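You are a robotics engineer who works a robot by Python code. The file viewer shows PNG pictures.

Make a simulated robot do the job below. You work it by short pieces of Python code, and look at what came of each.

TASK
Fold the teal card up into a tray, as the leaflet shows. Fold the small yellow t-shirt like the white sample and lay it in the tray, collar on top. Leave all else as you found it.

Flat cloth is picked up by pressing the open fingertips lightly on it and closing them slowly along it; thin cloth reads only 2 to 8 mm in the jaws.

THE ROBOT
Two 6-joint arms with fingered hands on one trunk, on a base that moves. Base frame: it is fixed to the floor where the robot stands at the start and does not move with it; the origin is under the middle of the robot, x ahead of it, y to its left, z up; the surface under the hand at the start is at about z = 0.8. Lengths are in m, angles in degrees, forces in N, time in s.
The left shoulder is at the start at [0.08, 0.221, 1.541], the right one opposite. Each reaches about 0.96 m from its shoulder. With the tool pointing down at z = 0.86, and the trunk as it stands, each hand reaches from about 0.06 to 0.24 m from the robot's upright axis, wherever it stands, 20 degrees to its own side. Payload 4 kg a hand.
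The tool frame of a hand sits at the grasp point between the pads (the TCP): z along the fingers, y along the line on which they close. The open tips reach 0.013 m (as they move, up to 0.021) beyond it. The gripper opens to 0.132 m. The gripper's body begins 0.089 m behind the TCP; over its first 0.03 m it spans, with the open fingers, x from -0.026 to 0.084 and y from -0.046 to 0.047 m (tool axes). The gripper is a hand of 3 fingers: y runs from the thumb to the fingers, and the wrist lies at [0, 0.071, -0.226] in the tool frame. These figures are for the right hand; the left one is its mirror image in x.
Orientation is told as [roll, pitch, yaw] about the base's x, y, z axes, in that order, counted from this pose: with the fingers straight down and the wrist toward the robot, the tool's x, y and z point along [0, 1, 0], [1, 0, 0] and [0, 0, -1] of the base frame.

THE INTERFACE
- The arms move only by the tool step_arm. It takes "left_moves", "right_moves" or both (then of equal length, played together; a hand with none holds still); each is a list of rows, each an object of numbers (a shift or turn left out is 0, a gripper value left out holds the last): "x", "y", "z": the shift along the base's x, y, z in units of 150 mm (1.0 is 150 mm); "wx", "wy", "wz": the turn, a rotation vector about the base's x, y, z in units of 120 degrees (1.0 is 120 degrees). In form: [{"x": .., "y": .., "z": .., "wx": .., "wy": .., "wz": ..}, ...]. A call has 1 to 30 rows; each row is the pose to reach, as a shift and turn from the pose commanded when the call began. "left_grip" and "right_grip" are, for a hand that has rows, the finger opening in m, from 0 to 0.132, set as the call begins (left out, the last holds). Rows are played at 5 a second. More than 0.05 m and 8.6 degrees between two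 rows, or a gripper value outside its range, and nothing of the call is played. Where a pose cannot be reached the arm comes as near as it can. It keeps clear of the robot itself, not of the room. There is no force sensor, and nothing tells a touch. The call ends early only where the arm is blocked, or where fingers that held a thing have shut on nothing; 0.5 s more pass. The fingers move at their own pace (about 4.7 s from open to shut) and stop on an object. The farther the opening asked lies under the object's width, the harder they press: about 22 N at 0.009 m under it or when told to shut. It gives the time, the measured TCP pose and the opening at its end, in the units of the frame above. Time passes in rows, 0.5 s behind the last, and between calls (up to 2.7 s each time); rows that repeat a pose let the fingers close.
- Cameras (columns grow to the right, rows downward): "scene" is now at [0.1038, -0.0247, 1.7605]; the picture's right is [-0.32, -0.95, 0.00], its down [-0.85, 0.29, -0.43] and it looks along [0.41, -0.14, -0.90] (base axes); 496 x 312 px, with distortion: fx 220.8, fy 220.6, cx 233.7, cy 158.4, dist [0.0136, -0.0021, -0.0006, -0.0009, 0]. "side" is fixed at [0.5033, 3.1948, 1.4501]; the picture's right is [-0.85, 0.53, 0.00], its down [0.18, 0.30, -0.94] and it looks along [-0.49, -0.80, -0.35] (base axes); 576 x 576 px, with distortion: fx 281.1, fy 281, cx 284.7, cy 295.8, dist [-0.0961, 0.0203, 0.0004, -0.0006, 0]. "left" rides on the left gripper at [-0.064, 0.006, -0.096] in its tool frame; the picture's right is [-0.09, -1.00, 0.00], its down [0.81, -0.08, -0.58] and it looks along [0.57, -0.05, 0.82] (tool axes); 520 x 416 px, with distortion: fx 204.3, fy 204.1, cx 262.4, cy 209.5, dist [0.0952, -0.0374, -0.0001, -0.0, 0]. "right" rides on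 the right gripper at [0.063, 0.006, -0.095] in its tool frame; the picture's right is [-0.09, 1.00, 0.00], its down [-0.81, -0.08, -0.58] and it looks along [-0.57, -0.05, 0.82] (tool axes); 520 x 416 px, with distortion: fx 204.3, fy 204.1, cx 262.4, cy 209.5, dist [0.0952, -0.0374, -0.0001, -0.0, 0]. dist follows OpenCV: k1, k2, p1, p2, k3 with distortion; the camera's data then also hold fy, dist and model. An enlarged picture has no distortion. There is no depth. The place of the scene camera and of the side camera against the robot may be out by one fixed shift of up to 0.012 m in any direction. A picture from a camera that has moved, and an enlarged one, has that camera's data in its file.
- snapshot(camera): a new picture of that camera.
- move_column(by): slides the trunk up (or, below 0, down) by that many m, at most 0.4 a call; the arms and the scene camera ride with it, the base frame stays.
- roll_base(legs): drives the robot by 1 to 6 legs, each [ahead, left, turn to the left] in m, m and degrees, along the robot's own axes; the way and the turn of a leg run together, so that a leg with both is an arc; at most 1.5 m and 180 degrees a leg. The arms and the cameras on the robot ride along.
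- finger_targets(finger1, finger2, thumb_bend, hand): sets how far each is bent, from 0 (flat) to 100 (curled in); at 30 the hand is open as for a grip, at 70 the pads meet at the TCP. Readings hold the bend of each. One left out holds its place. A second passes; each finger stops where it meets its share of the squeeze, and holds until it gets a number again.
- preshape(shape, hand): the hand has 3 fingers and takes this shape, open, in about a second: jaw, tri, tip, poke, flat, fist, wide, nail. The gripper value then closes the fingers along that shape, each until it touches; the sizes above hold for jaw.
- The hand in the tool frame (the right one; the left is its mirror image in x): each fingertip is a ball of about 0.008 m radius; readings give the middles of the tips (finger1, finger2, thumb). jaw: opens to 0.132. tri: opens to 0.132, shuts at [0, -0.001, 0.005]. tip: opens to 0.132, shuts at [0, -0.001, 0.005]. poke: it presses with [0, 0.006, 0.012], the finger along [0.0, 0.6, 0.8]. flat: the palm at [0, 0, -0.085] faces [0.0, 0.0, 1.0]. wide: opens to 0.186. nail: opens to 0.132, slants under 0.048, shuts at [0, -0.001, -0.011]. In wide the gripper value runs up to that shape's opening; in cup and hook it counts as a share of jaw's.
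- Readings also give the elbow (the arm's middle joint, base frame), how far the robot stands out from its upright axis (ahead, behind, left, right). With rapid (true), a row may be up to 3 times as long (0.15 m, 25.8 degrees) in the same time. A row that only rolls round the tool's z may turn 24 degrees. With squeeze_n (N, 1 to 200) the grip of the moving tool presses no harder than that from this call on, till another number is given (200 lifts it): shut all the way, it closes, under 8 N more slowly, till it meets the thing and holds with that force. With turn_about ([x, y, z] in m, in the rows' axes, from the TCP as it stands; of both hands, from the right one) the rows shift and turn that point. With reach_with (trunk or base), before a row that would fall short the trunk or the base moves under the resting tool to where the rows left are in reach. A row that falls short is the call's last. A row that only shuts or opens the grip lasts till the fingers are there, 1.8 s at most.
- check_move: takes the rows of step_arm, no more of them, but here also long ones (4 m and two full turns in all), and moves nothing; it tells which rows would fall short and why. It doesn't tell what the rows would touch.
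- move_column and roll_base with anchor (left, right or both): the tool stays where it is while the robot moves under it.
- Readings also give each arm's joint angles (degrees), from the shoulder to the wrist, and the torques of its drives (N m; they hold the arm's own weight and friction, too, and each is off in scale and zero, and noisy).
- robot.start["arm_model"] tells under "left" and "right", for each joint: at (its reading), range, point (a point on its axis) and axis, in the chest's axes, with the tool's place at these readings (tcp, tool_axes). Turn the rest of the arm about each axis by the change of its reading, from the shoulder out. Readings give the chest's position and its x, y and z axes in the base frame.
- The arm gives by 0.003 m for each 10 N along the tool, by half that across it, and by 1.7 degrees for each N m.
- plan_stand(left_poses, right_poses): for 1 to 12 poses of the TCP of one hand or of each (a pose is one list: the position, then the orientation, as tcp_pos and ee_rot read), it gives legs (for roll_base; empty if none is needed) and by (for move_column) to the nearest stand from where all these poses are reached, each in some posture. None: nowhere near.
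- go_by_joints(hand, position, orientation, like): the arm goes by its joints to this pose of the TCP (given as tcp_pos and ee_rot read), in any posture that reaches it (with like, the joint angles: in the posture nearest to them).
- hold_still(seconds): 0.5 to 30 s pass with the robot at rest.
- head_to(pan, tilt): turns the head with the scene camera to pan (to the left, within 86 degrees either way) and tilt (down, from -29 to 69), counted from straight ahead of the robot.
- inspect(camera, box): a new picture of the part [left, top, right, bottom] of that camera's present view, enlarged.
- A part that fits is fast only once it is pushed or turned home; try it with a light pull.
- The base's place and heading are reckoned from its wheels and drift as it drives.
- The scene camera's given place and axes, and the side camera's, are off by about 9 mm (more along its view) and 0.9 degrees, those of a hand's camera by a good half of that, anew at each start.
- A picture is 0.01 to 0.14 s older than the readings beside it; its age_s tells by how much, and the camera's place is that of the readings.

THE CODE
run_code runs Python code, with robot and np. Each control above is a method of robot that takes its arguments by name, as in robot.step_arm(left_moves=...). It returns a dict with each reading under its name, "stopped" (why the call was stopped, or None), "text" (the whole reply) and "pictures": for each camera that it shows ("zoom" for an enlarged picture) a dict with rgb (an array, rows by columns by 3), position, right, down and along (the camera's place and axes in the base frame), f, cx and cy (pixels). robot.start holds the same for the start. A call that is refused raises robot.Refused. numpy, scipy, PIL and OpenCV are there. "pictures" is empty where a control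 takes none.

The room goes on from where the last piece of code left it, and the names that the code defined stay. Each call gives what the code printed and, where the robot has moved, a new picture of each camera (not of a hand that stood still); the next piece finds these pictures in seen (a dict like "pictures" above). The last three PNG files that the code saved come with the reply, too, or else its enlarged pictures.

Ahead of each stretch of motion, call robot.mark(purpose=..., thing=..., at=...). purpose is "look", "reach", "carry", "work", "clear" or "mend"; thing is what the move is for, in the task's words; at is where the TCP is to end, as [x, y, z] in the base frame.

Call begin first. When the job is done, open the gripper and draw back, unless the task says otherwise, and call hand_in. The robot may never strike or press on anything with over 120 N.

Request:
begin()

```text
The code runs in /workdir/runs/start0.
clock: 0.0
left_tcp_pos: [0.6656, 0.1961, 1.0096]
left_ee_rot: [0.0, 0.1, 0.0]
left_opening: 0.1318
left_shape: jaw
left_bend: [30.0, 30.0, 30.0]
left_fingertips: [[-0.0126, 0.0739, 0.0044], [0.0123, 0.0739, 0.0049], [0.0002, -0.0755, 0.0038]]
left_joint angles: [-2.1, 57.7, 0.0, 15.4, 1.5, -113.0, 2.2]
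left_joint torques: [1.07, 23.45, 0.74, 6.45, 0.26, -0.51, -0.14]
left_elbow: [0.417, 0.209, 1.373]
right_tcp_pos: [0.3244, -0.5693, 0.8971]
right_ee_rot: [0.1, 0.1, 0.1]
right_opening: 0.1318
right_shape: jaw
right_bend: [30.0, 30.0, 30.0]
right_fingertips: [[0.0113, 0.0736, 0.0049], [-0.012, 0.0739, 0.0052], [0.0003, -0.0749, 0.0039]]
right_joint angles: [48.1, 14.2, 0.0, 71.7, -31.0, -111.8, -53.2]
right_joint torques: [0.85, 13.47, -0.24, 6.57, -0.38, -0.4, -0.11]
right_elbow: [0.166, -0.317, 1.187]
trunk travel left (down, up): [-0.794, 0.046]
robot x, y, heading: [-0.0023, 0.0017, -0.0]
stands out: [0.79, 0.29, 0.29, 0.62]
chest position: [0.0046, -0.0014, 1.5412]
chest axes: [[1.0, 0.0, -0.003], [0.0, 1.0, 0.0009], [0.003, -0.0009, 1.0]]
head pan, tilt: [-18.7, 64.2]
at 0 s; pictures: scene, right, left, side
```

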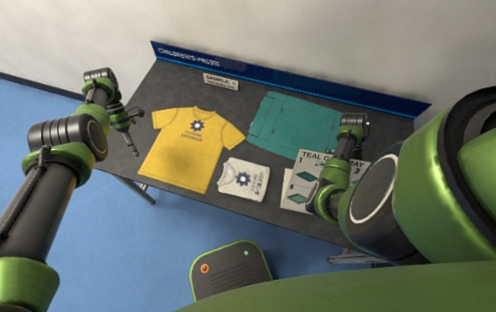

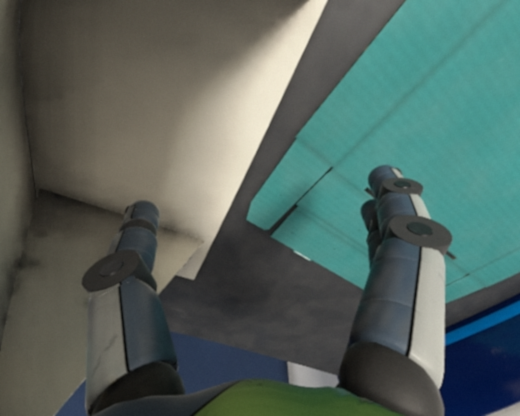

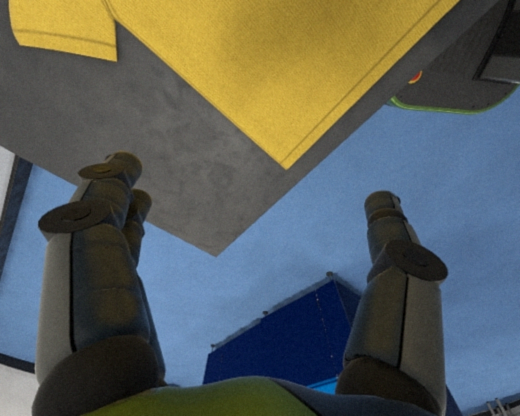

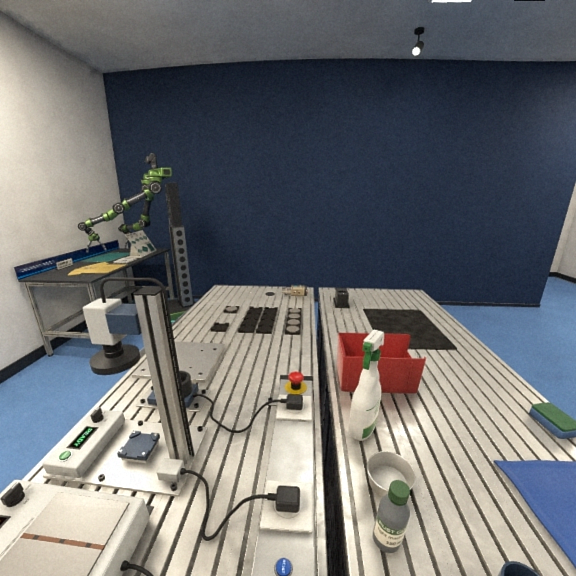

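```python
import os, pprint
print(os.getcwd(), os.listdir('.'))
print(robot.start.keys())
for k,v in robot.start['pictures'].items():
    print(k,{a:(b if a!='rgb' else b.shape) for a,b in v.items()})
pprint.pprint(robot.start['arm_model'])
a=robot.inspect(camera='scene',box=[270,130,380,220])
b=robot.inspect(camera='scene',box=[200,140,290,215])
c=robot.inspect(camera='scene',box=[235,75,365,175])
print(a['text'])
```

```text
/workdir/runs/start0 ['now.json', '.link', '.new', '.mark', '.shown', 'printed.txt', 'pics']
dict_keys(['stopped', 'text', 'clock', 'left_tcp_pos', 'left_ee_rot', 'left_opening', 'left_shape', 'left_bend', 'left_fingertips', 'left_joint angles', 'left_joint torques', 'left_elbow', 'right_tcp_pos', 'right_ee_rot', 'right_opening', 'right_shape', 'right_bend', 'right_fingertips', 'right_joint angles', 'right_joint torques', 'right_elbow', 'trunk travel left (down, up)', 'robot x, y, heading', 'stands out', 'chest position', 'chest axes', 'head pan, tilt', 'pictures', 'arm_model'])
scene {'position': array([ 0.1038, -0.0247,  1.7605]), 'right': array([-3.202e-01, -9.474e-01,  1.000e-04]), 'down': array([-0.8546,  0.2888, -0.4317]), 'along': array([ 0.4089, -0.1383, -0.902 ]), 'f': 220.8, 'cx': 233.7, 'cy': 158.4, 'fy': 220.6, 'dist': array([ 0.0136, -0.0021, -0.0006, -0.0009,  0.    ]), 'model': 'radial', 'age_s': 0.025, 'rgb': (312, 496, 3)}
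right {'position': array([ 0.3304, -0.5063,  0.9924]), 'right': array([ 9.958e-01, -9.090e-02, -5.000e-04]), 'down': array([-0.074 , -0.8151,  0.5745]), 'along': array([-0.0526, -0.572 , -0.8185]), 'f': 204.3, 'cx': 262.4, 'cy': 209.5, 'fy': 204.1, 'dist': array([ 0.0952, -0.0374, -0.0001, -0.    ,  0.    ]), 'model': 'radial', 'age_s': 0.034, 'rgb': (416, 520, 3)}
left {'position': array([0.6728, 0.1329, 1.1043]), 'right': array([-9.956e-01, -9.370e-02,  8.000e-04]), 'down': array([-0.0761,  0.8143,  0.5754]), 'along': array([-0.0547,  0.5728, -0.8179]), 'f': 204.3, 'cx': 262.4, 'cy': 209.5, 'fy': 204.1, 'dist': array([ 0.0952, -0.0374, -0.0001, -0.    ,  0.    ]), 'model': 'radial', 'age_s': 0.043, 'rgb': (416, 520, 3)}
side {'position': array([0.5033, 3.1948, 1.4501]), 'right': array([-0.8496,  0.5274,  0.    ]), 'down': array([ 0.1841,  0.2966, -0.9371]), 'along': array([-0.4942, -0.7961, -0.3491]), 'f': 281.1, 'cx': 284.7, 'cy': 295.8, 'fy': 281.0, 'dist': array([-0.0961,  0.0203,  0.0004, -0.0006,  0.    ]), 'model': 'radial', 'age_s': 0.054, 'rgb': (576, 576, 3)}
{'left': {'at': [-2.08, 57.69, 0.0, 15.42, 1.48, -112.99, 2.19],
          'axis': [[-0.003, 0.0009, 1.0],
                   [-0.0363, -0.9993, 0.0008],
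                   [0.0, 0.0, 0.0],
                   [-0.0363, -0.9993, 0.0008],
                   [-0.9571, 0.035, 0.2877],
                   [-0.0289, -0.9993, 0.0255],
                   [0.6393, 0.0011, 0.7689]],
          'point': [[0.0751, 0.2223, 0.1038],
                    [0.0754, 0.2222, 0.0002],
                    [0.1706, 0.2187, -0.0597],
                    [0.4129, 0.2098, -0.1672],
                    [0.5067, 0.2063, -0.235],
                    [0.7293, 0.1982, -0.3019],
                    [0.6846, 0.1981, -0.3558]],
          'range': [[-107.0, 107.0],
                    [-66.0, 124.0],
                    [0.0, 0.0],
                    [2.0, 147.0],
                    [-164.0, 164.0],
                    [-115.0, 115.0],
                    [-172.0, 172.0]],
          'slides': [False, False, False, False, False, False, False],
          'tcp': [0.6596, 0.1979, -0.5279],
          'tool_axes': [[-0.0005, 1.0, -0.001],
                        [1.0, 0.0005, 0.0045],
                        [0.0045, -0.001, -1.0]]},
 'right': {'at': [48.09, 14.19, 0.0, 71.66, -30.96, -111.78, -53.17],
           'axis': [[0.003, -0.0009, -1.0],
                    [-0.7442, -0.6679, -0.0016],
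                    [0.0, 0.0, 0.0],
                    [-0.7442, -0.6679, -0.0016],
                    [0.6664, -0.7423, -0.0697],
                    [-0.6149, -0.6, 0.5118],
                    [-0.6389, -0.0014, -0.7693]],
           'point': [[0.0751, -0.2194, 0.1042],
                     [0.0754, -0.2195, 0.0006],
                     [0.0942, -0.2401, -0.1084],
                     [0.1624, -0.3155, -0.3533],
                     [0.2336, -0.3948, -0.3988],
                     [0.3886, -0.5674, -0.415],
                     [0.3439, -0.5675, -0.4689]],
           'range': [[-107.0, 107.0],
                     [-66.0, 124.0],
                     [0.0, 0.0],
                     [2.0, 147.0],
                     [-164.0, 164.0],
                     [-115.0, 115.0],
                     [-172.0, 172.0]],
           'slides': [False, False, False, False, False, False, False],
           'tcp': [0.319, -0.5677, -0.641],
           'tool_axes': [[-0.0014, 1.0, -0.0006],
                         [1.0, 0.0014, 0.005],
                         [0.005, -0.0006, -1.0]]}}
3.46 times; it has an f, cx and cy of its own
at 0 s; pictures: 002_zoom.png, 003_zoom.png, 004_zoom.png
```

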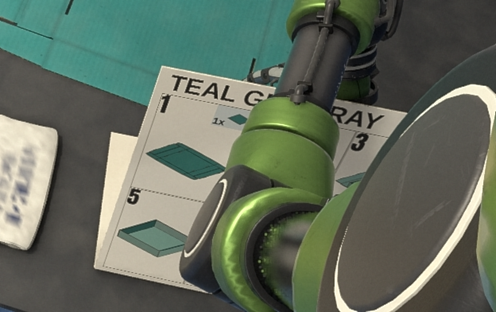

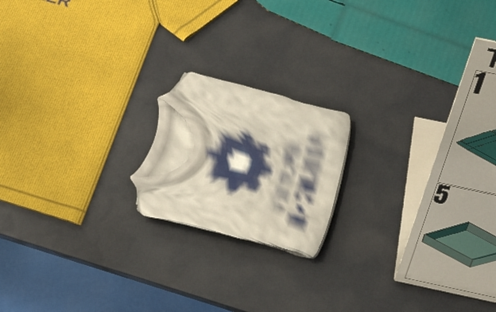

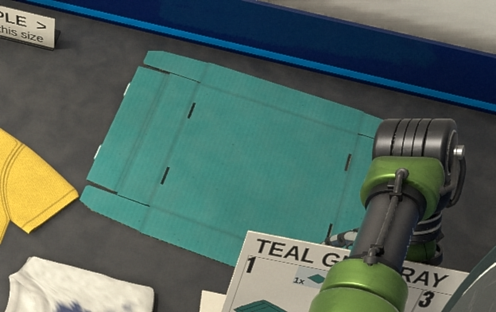

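```python
import cv2, numpy as np
from PIL import Image, ImageDraw
from scipy.spatial.transform import Rotation as R
np.set_printoptions(precision=4,suppress=True,linewidth=160)
def ray(p,u,v):
    fx=p['f']; fy=p.get('fy',fx) or fx
    K=np.array([[fx,0,p['cx']],[0,fy,p['cy']],[0,0,1.]])
    d=p.get('dist',None)
    if d is None: d=np.zeros(5)
    xy=cv2.undistortPoints(np.array([[[u,v]]],float),K,np.array(d,float))[0,0]
    r=xy[0]*np.array(p['right'])+xy[1]*np.array(p['down'])+np.array(p['along'])
    return np.array(p['position']),r/np.linalg.norm(r)
def hit(p,u,v,z=0.8):
    o,r=ray(p,u,v); return o+r*(z-o[2])/r[2]
def proj(p,X):
    X=np.atleast_2d(np.array(X,float))-np.array(p['position'])
    c=np.stack([X@np.array(p['right']),X@np.array(p['down']),X@np.array(p['along'])],1)
    x=c[:,0]/c[:,2]; y=c[:,1]/c[:,2]
    d=p.get('dist',None)
    if d is None: d=np.zeros(5)
    r2=x*x+y*y; k=1+d[0]*r2+d[1]*r2**2+d[4]*r2**3
    xd=x*k+2*d[2]*x*y+d[3]*(r2+2*x*x); yd=y*k+d[2]*(r2+2*y*y)+2*d[3]*x*y
    fx=p['f']; fy=p.get('fy',fx) or fx
    return np.stack([fx*xd+p['cx'],fy*yd+p['cy']],1)
def tri(obs):
    A=np.zeros((3,3));b=np.zeros(3)
    for p,u,v in obs:
        o,r=ray(p,u,v); M=np.eye(3)-np.outer(r,r);A+=M;b+=M@o
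    X=np.linalg.solve(A,b)
    e=[np.linalg.norm(np.cross(X-ray(p,u,v)[0],ray(p,u,v)[1])) for p,u,v in obs]
    return X,e
def save(img,name,s=1):
    im=Image.fromarray(np.asarray(img).astype(np.uint8))
    if s!=1: im=im.resize((int(im.width*s),int(im.height*s)),Image.BICUBIC)
    im.save(name)
def zoom(cam,box):
    return robot.inspect(camera=cam,box=[int(x) for x in box])['pictures']['zoom']
P0=robot.start['pictures']
z1=zoom('scene',[190,62,262,107]); z2=zoom('scene',[120,95,270,200]); z3=zoom('side',[10,200,190,320])
print({k:v for k,v in z1.items() if k!='rgb'}, z1['rgb'].shape)
save(z1['rgb'],'a.png',1.5);save(z2['rgb'],'b.png',2);save(z3['rgb'],'c.png',2)
S=P0['scene']
for n,(u,v) in dict(tl=(157,60),tr=(413,121),bl=(96,168),fr=(345,246)).items(): print(n,hit(S,u,v))
```

```text
{'position': array([ 0.1038, -0.0247,  1.7605]), 'right': array([-0.3202, -0.9474,  0.0001]), 'down': array([-0.8546,  0.2888, -0.4317]), 'along': array([ 0.4089, -0.1383, -0.902 ]), 'f': 1523.9, 'cx': 300.8, 'cy': 664.6, 'age_s': 0.025} (312, 496, 3)
tl [1.3184 0.0574 0.8   ]
tr [ 0.4443 -1.1264  0.8   ]
bl [0.6985 0.4564 0.8   ]
fr [ 0.023  -0.4724  0.8   ]
at 0 s; pictures: a.png, b.png, c.png
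```

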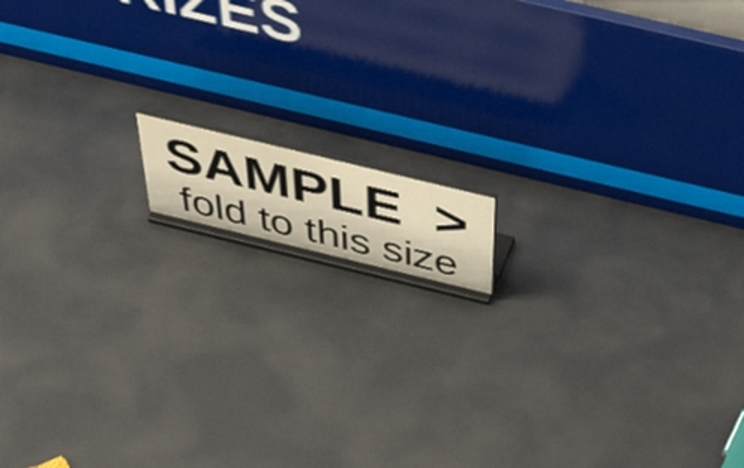

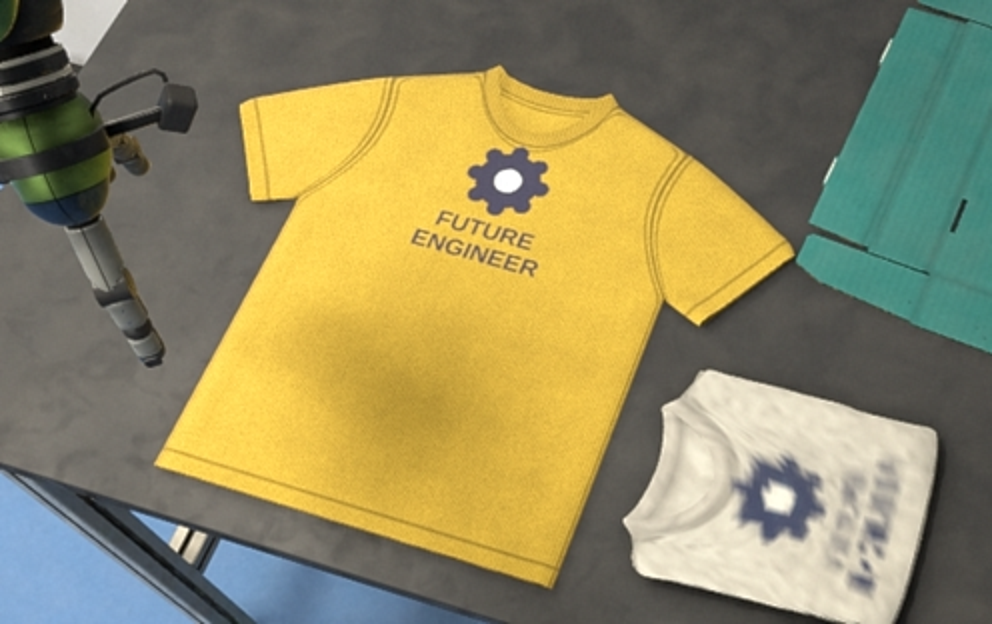

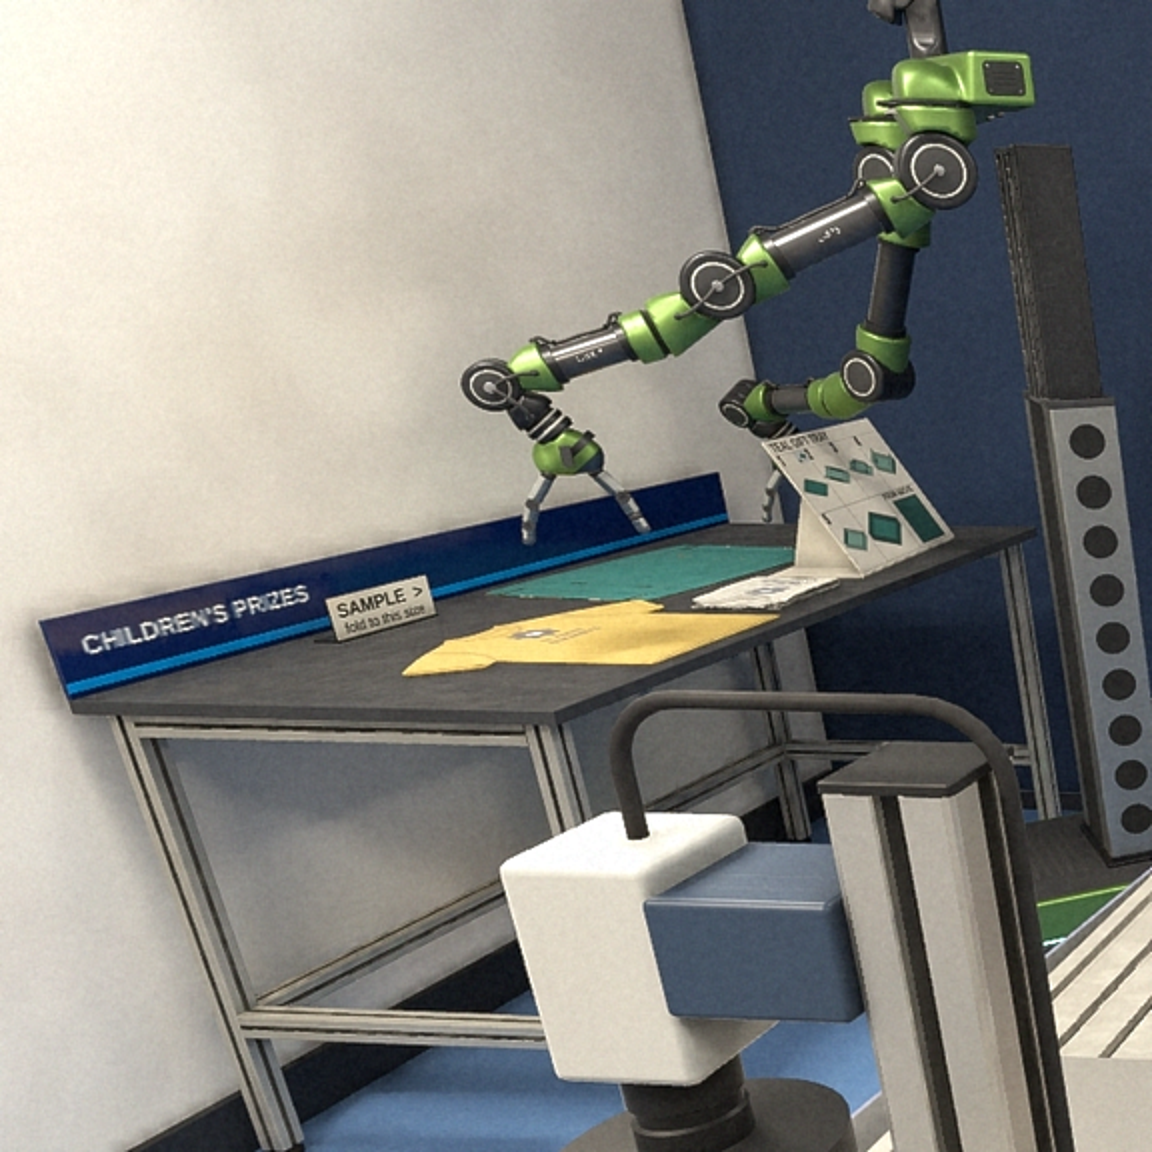

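```python
TH=np.radians(-36.0)
def setframe(th):
    global TH,EA,EL,RT
    TH=th; EA=np.array([np.cos(TH),np.sin(TH),0]); EL=np.array([-np.sin(TH),np.cos(TH),0]); RT=np.stack([EA,EL,[0,0,1]],1)
setframe(TH)
def T2B(p): return RT@np.array(p,float)
def B2T(p): return RT.T@np.array(p,float)
def ortho(ps,a0,a1,l0,l1,z=0.8,res=0.001,grid=0.05,name=None):
    if isinstance(ps,dict): ps=[ps]
    A=np.arange(a1,a0,-res); L=np.arange(l1,l0,-res)
    aa,ll=np.meshgrid(A,L,indexing='ij')
    X=np.stack([aa.ravel(),ll.ravel(),np.full(aa.size,z)],1)@RT.T
    out=np.zeros((len(A),len(L),3),np.uint8)
    for p in ps:
        uv=proj(p,X).reshape(len(A),len(L),2).astype(np.float32)
        dep=((X-p['position'])@p['along']).reshape(len(A),len(L))
        c=((X-p['position'])@p['right']).reshape(len(A),len(L)); d=((X-p['position'])@p['down']).reshape(len(A),len(L))
        h,w=p['rgb'].shape[:2]
        ok=(uv[...,0]>=0)&(uv[...,0]<=w-1)&(uv[...,1]>=0)&(uv[...,1]<=h-1)&(dep>0)&(np.hypot(c,d)<1.7*dep)
        im=cv2.remap(np.ascontiguousarray(p['rgb']),uv[...,0],uv[...,1],cv2.INTER_CUBIC)
        out[ok]=im[ok]
    im=Image.fromarray(out); dr=ImageDraw.Draw(im,'RGBA')
    if grid:
        for a in np.arange(np.ceil(a0/grid)*grid,a1,grid):
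            y=(a1-a)/res; dr.line([(0,y),(im.width,y)],fill=(255,0,0,70)); dr.text((2,y),'%.3f'%a,fill=(255,255,255,255))
        for l in np.arange(np.ceil(l0/grid)*grid,l1,grid):
            x=(l1-l)/res; dr.line([(x,0),(x,im.height)],fill=(255,0,0,70)); dr.text((x+2,2),'%.3f'%l,fill=(255,255,255,255))
    if name: im.save(name)
    return out
def tiles(cam,box,nx,ny):
    l,t,r,b=box; out=[]
    for i in range(nx):
        for j in range(ny):
            out.append(zoom(cam,[l+(r-l)*i/nx-2,t+(b-t)*j/ny-2,l+(r-l)*(i+1)/nx+2,t+(b-t)*(j+1)/ny+2]))
    return out
TS0=tiles('scene',[90,40,430,260],3,3)
o=ortho(TS0,0.2,1.1,-0.75,0.85,res=0.00125,grid=0.1,name='a.png')
z=zoom('side',[122,226,166,262]); save(z['rgb'],'b.png',2)
for k in ['left_tcp_pos','right_tcp_pos']: print(k,B2T(robot.start[k]))
```

```text
left_tcp_pos [0.4232 0.5499 1.0096]
right_tcp_pos [ 0.5971 -0.2699  0.8971]
at 0 s; pictures: a.png, b.png
```

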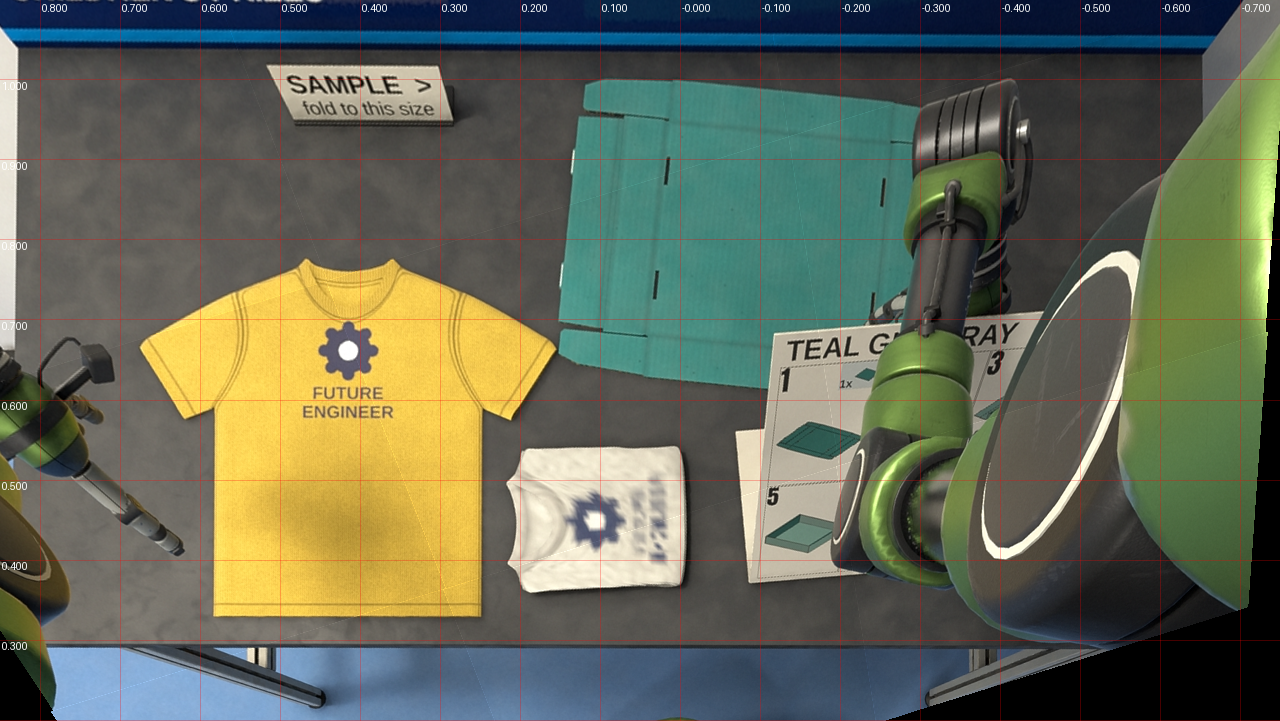

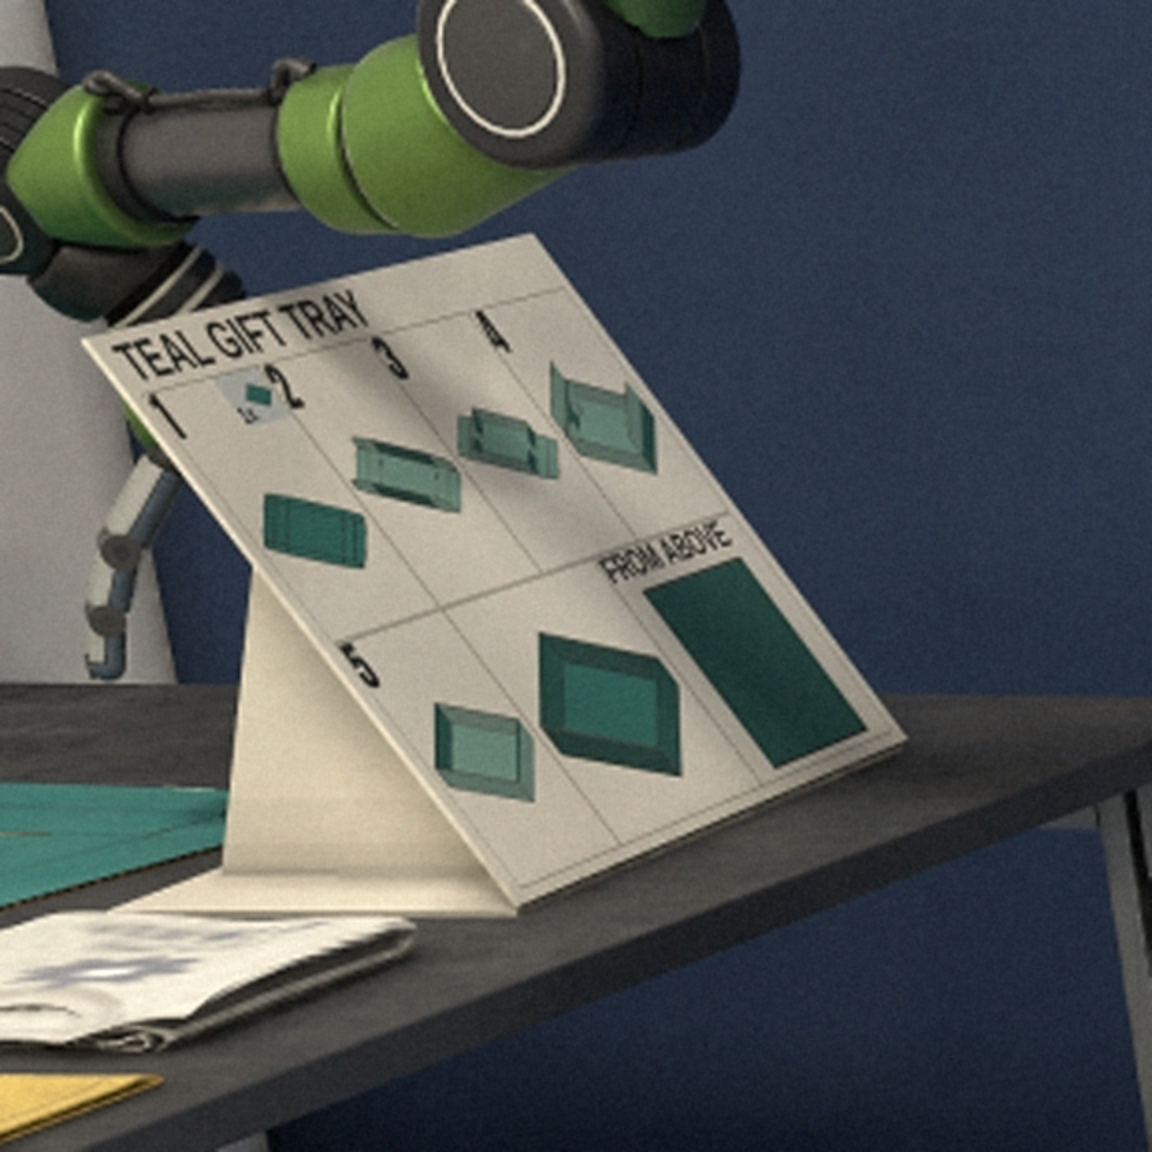

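```python
zs=z
print(zs['rgb'].shape)
# leaflet corners in side zoom (picture was saved x2)
sTL=(83/2,340/2); sTR=(533/2,233/2); sBL=(518/2,908/2); sBR=(905/2,740/2)
pa=a['pictures']['zoom']
X,e=tri([(zs,*sTL),(pa,162,66)]); print('TL',B2T(X),e)
X,e=tri([(zs,*sBL),(pa,95,267)]); print('BL',B2T(X),e)
zr=zoom('right',[230,120,360,280]); save(zr['rgb'],'a.png',2)
zr2=zoom('right',[340,150,480,300]); save(zr2['rgb'],'b.png',2)
zz=zoom('side',[80,240,140,275]); save(zz['rgb'],'c.png',2)
```

```text
(576, 576, 3)
TL [ 0.5444 -0.08    1.0286] [np.float64(0.0005068916702693074), np.float64(0.0005068916702693012)]
BL [ 0.3876 -0.0886  0.7684] [np.float64(0.00625259183939818), np.float64(0.006252591839398334)]
at 0 s; pictures: a.png, b.png, c.png
```

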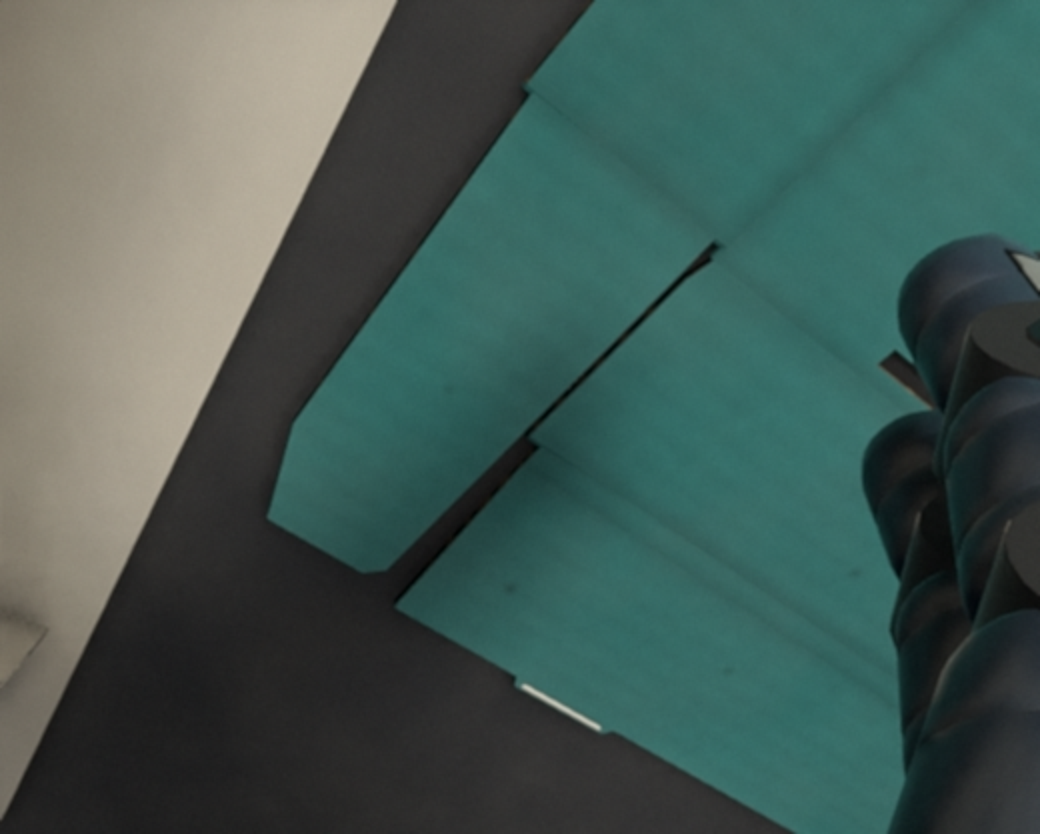

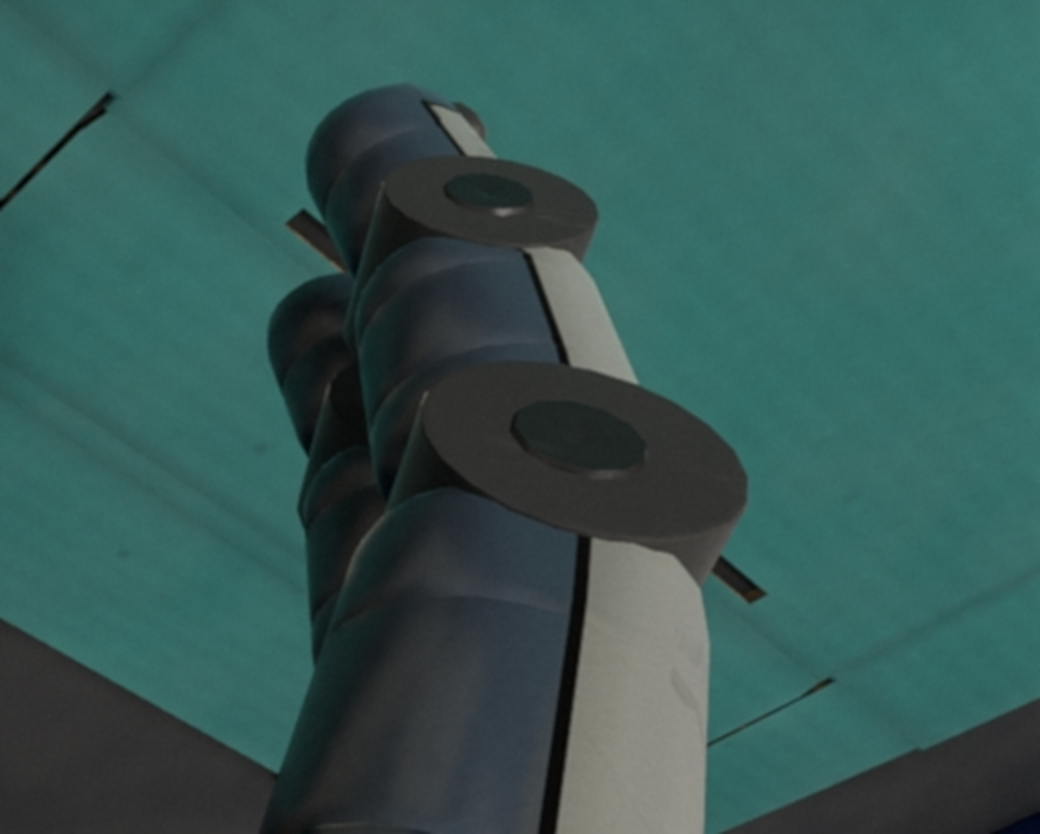

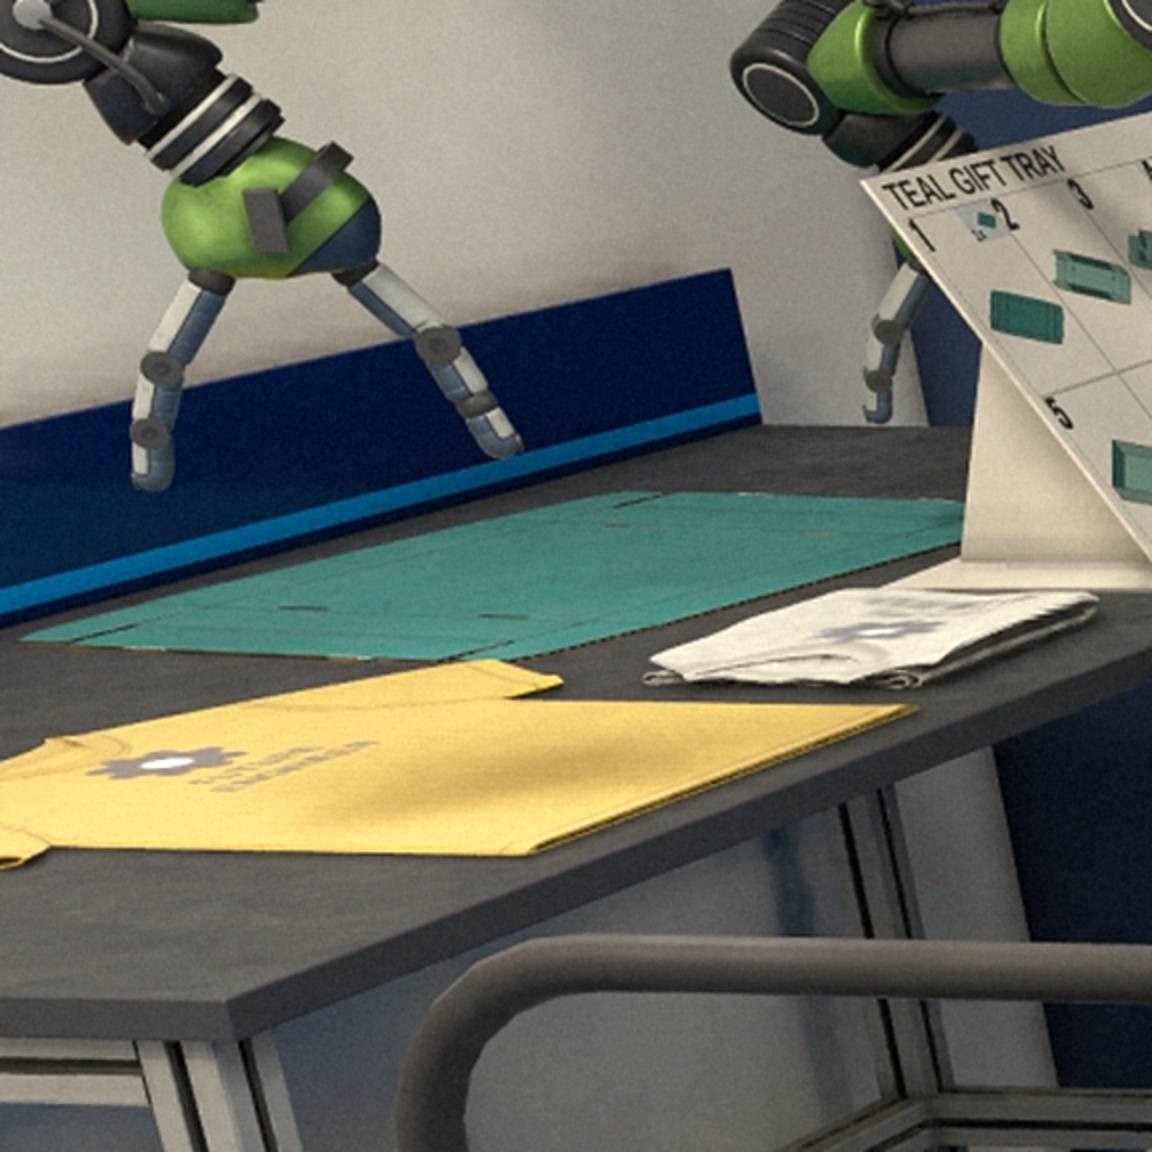

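```python
AM=robot.start['arm_model']
IDX=[0,1,3,4,5,6]
def fk_chest(hand,q,full=False):
    m=AM[hand]; Rm=np.eye(3); t=np.zeros(3); pts=[];axs=[]
    for i in IDX:
        ax=np.array(m['axis'][i]); ax=ax/np.linalg.norm(ax); p=np.array(m['point'][i])
        pts.append(Rm@p+t); axs.append(Rm@ax)
        Ri=R.from_rotvec(ax*np.radians(q[i]-m['at'][i])).as_matrix()
        t=Rm@(p-Ri@p)+t; Rm=Rm@Ri
    tcp=Rm@np.array(m['tcp'])+t; Rt=Rm@np.array(m['tool_axes']).T
    return (tcp,Rt,np.array(pts),np.array(axs)) if full else (tcp,Rt)
R0=np.array([[0,1,0],[1,0,0],[0,0,-1.]]).T
def rpy2R(rpy): return R.from_euler('xyz',rpy,degrees=True).as_matrix()@R0
def R2rpy(M): return R.from_matrix(M@R0.T).as_euler('xyz',degrees=True)
def ik_chest(hand,p,M,q0,iters=60):
    q=np.array(q0,float); rg=np.array(AM[hand]['range'])
    for it in range(iters):
        tcp,Rt,pts,axs=fk_chest(hand,q,True)
        e=np.r_[p-tcp,0.3*R.from_matrix(M@Rt.T).as_rotvec()]
        if np.linalg.norm(e)<2e-4: return q,True
        J=np.stack([np.r_[np.cross(axs[i],tcp-pts[i]),0.3*axs[i]] for i in range(6)],1)
        dq=J.T@np.linalg.solve(J@J.T+1e-4*np.eye(6),e)
        dq=np.degrees(dq); s=np.abs(dq).max()
        if s>20: dq*=20/s
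        q[IDX]+=dq; q=np.clip(q,rg[:,0],rg[:,1])
    return q,False
for h in ['left','right']:
    q=robot.start[h+'_joint angles']; tcp,Rt,pts,axs=fk_chest(h,q,True)
    print(h,tcp,R2rpy(Rt)); print(pts)
print(np.linalg.norm(pts[2]-pts[1]),np.linalg.norm(pts[4]-pts[2]))
# card in right camera
TR0=tiles('right',[230,0,520,320],2,2)
o=ortho(TR0,0.55,1.05,-0.45,0.05,res=0.0005,grid=0.05,name='a.png')
o=ortho(TS0,0.55,1.05,-0.35,0.2,res=0.0005,grid=0.05,name='b.png')
zz=zoom('side',[130,160,230,340]); save(zz['rgb'],'c.png',1.7)
```

```text
left [ 0.6595  0.1976 -0.5279] [-0.0694 -0.2371  0.022 ]
[[ 0.0751  0.2223  0.1038]
 [ 0.0754  0.2222  0.0002]
 [ 0.4129  0.2097 -0.1671]
 [ 0.5067  0.2061 -0.235 ]
 [ 0.7293  0.198  -0.3019]
 [ 0.6846  0.1979 -0.3558]]
right [ 0.319  -0.568  -0.6407] [-0.0669 -0.2781  0.086 ]
[[ 0.0751 -0.2194  0.1042]
 [ 0.0754 -0.2195  0.0006]
 [ 0.1624 -0.3156 -0.3533]
 [ 0.2336 -0.3949 -0.3987]
 [ 0.3886 -0.5675 -0.4147]
 [ 0.3439 -0.5677 -0.4686]]
0.37686895600460374 0.3441321576162645
Traceback (most recent call last):
  File "code5", line 33, in <module>
    TR0=tiles('right',[230,0,520,320],2,2)
  File "code3", line 35, in tiles
    out.append(zoom(cam,[l+(r-l)*i/nx-2,t+(b-t)*j/ny-2,l+(r-l)*(i+1)/nx+2,t+(b-t)*(j+1)/ny+2]))
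               ~~~~^^^^^^^^^^^^^^^^^^^^^^^^^^^^^^^^^^^^^^^^^^^^^^^^^^^^^^^^^^^^^^^^^^^^^^^^^^^
  File "code2", line 38, in zoom
    return robot.inspect(camera=cam,box=[int(x) for x in box])['pictures']['zoom']
           ~~~~~~~~~~~~~^^^^^^^^^^^^^^^^^^^^^^^^^^^^^^^^^^^^^^
Refused: -2 is not a number from 0 to 416
at 0 s; pictures: none, as the robot has not moved
```

```python
SZ={'scene':(496,312),'left':(520,416),'right':(520,416),'side':(576,576)}
def zoom(cam,box):
    w,h=SZ[cam]; b=[int(np.clip(box[0],0,w)),int(np.clip(box[1],0,h)),int(np.clip(box[2],0,w)),int(np.clip(box[3],0,h))]
    return robot.inspect(camera=cam,box=b)['pictures']['zoom']
TR0=tiles('right',[230,0,520,320],2,2)
o=ortho(TR0,0.55,1.05,-0.45,0.05,res=0.0005,grid=0.05,name='a.png')
o=ortho(TS0,0.55,1.05,-0.35,0.2,res=0.0005,grid=0.05,name='b.png')
zz=zoom('side',[110,160,230,360]); save(zz['rgb'],'c.png',1.7)
```

```text
at 0 s; pictures: a.png, b.png, c.png
```

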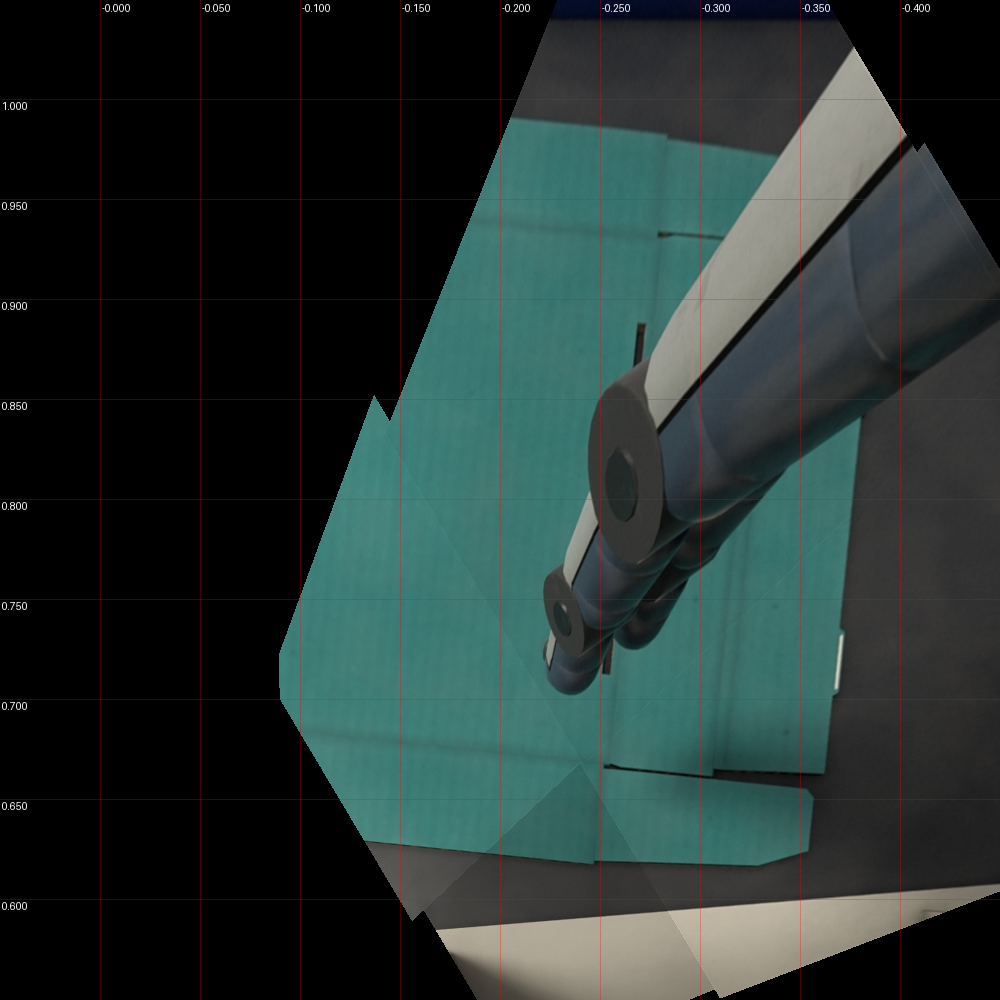

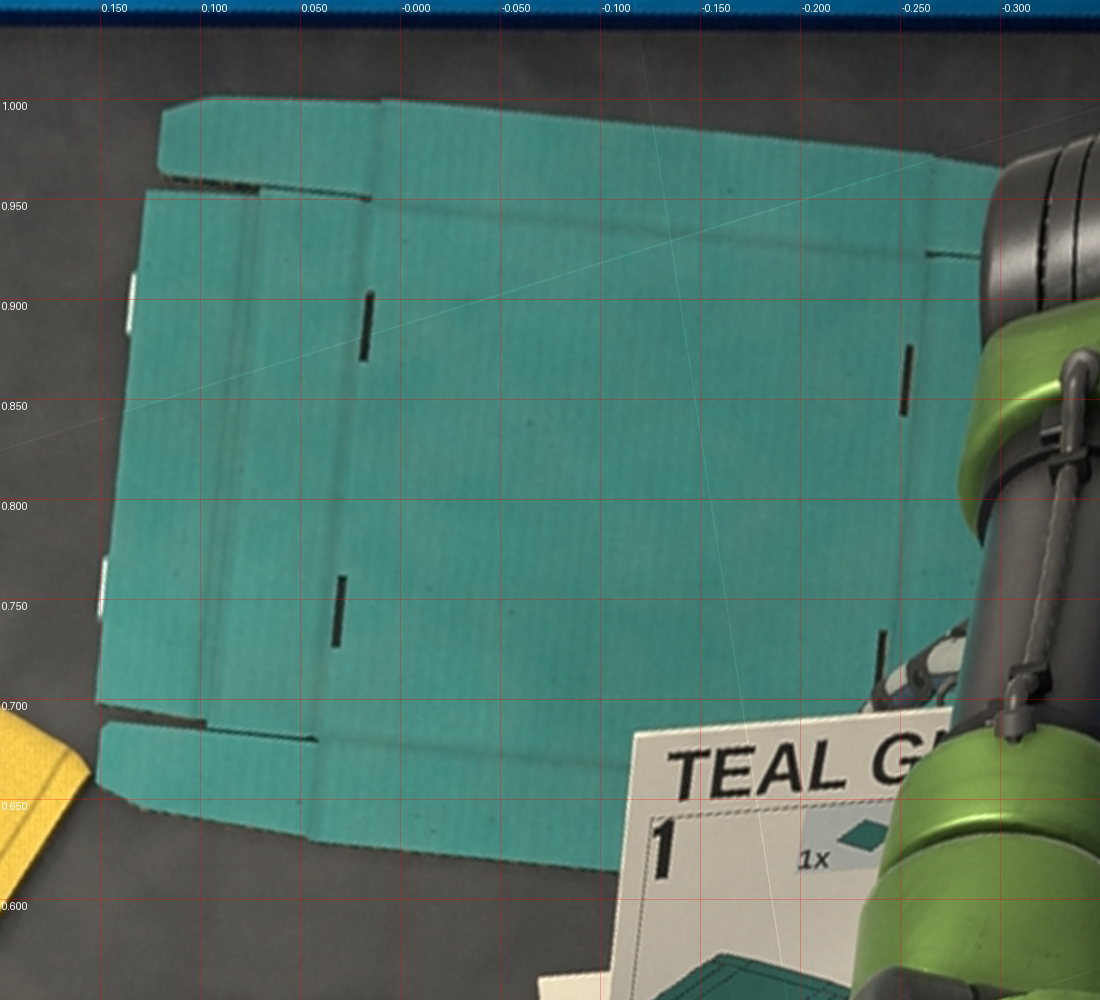

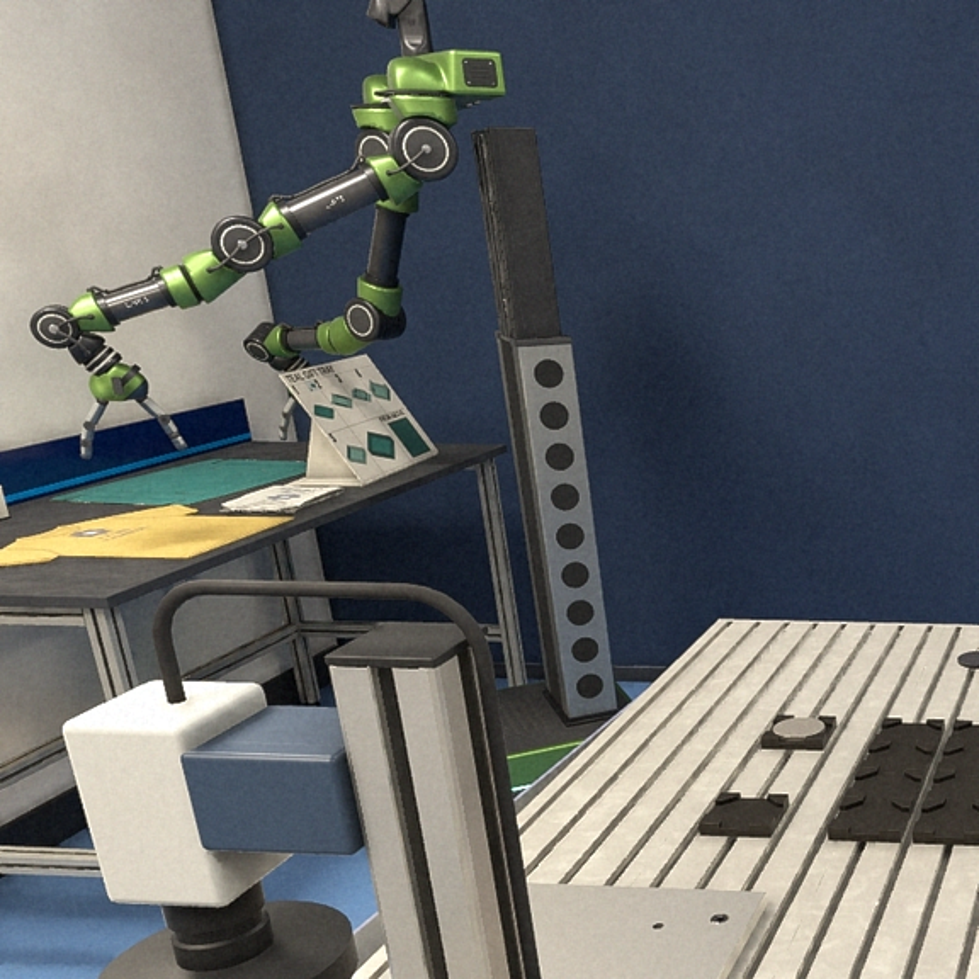

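```python
def hit_plane(p,u,v,n,d):
    o,r=ray(p,u,v); n=np.array(n,float); return o+r*(d-o@n)/(r@n)
print('proj sh',proj(zz,[0.08,0.221+0.05,1.541])*1.7,'elbow',proj(zz,[0.417,0.209+0.05,1.373])*1.7, 'tips',proj(zz,[[0.6656+0.074,0.196,1.005],[0.6656-0.075,0.196,1.005]])*1.7)
for n,(u,v),y in [('col front near',(510,345),0.06),('col back near',(570,345),0.06),('col front far',(497,340),-0.06),('col front near low',(562,720),0.06)]:
    print(n,hit_plane(zz,u/1.7,v/1.7,[0,1,0],y))
# leaflet top edge from scene, for several heights
for zt in [1.0,1.03,1.06]:
    print(zt,B2T(hit(pa,162,66,zt)),B2T(hit(pa,405,112,zt)))
print('bottom',B2T(hit(pa,95,267,0.8)),B2T(hit(pa,215,292,0.8)),'foot back',B2T(hit(pa,111,132,0.8)))
# top right from side
print(proj(zs,T2B([0.5444,-0.08,1.0286]))*2, proj(zs,T2B([0.373,-0.085,0.8]))*2)
Rr=P0['right']; save(Rr['rgb'],'a.png',2)
```

```text
proj sh [[430.8637 131.9852]] elbow [[247.0521 227.1099]] tips [[ 88.0996 437.9678]
 [182.4174 430.4437]]
col front near [-0.046   0.06    1.1135]
col back near [-0.1738  0.06    1.1058]
col front far [-0.0406 -0.06    1.1133]
col front near low [-0.0446  0.06    0.2158]
1.0 [ 0.5613 -0.0849  1.    ] [ 0.584  -0.3488  1.    ]
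1.03 [ 0.5431 -0.08    1.03  ] [ 0.5648 -0.3335  1.03  ]
1.06 [ 0.5248 -0.075   1.06  ] [ 0.5457 -0.3181  1.06  ]
bottom [ 0.373  -0.0874  0.8   ] [ 0.3868 -0.2364  0.8   ] foot back [ 0.561  -0.0693  0.8   ]
[[ 83.9549 340.4225]] [[546.4065 844.1235]]
at 0 s; pictures: a.png
```

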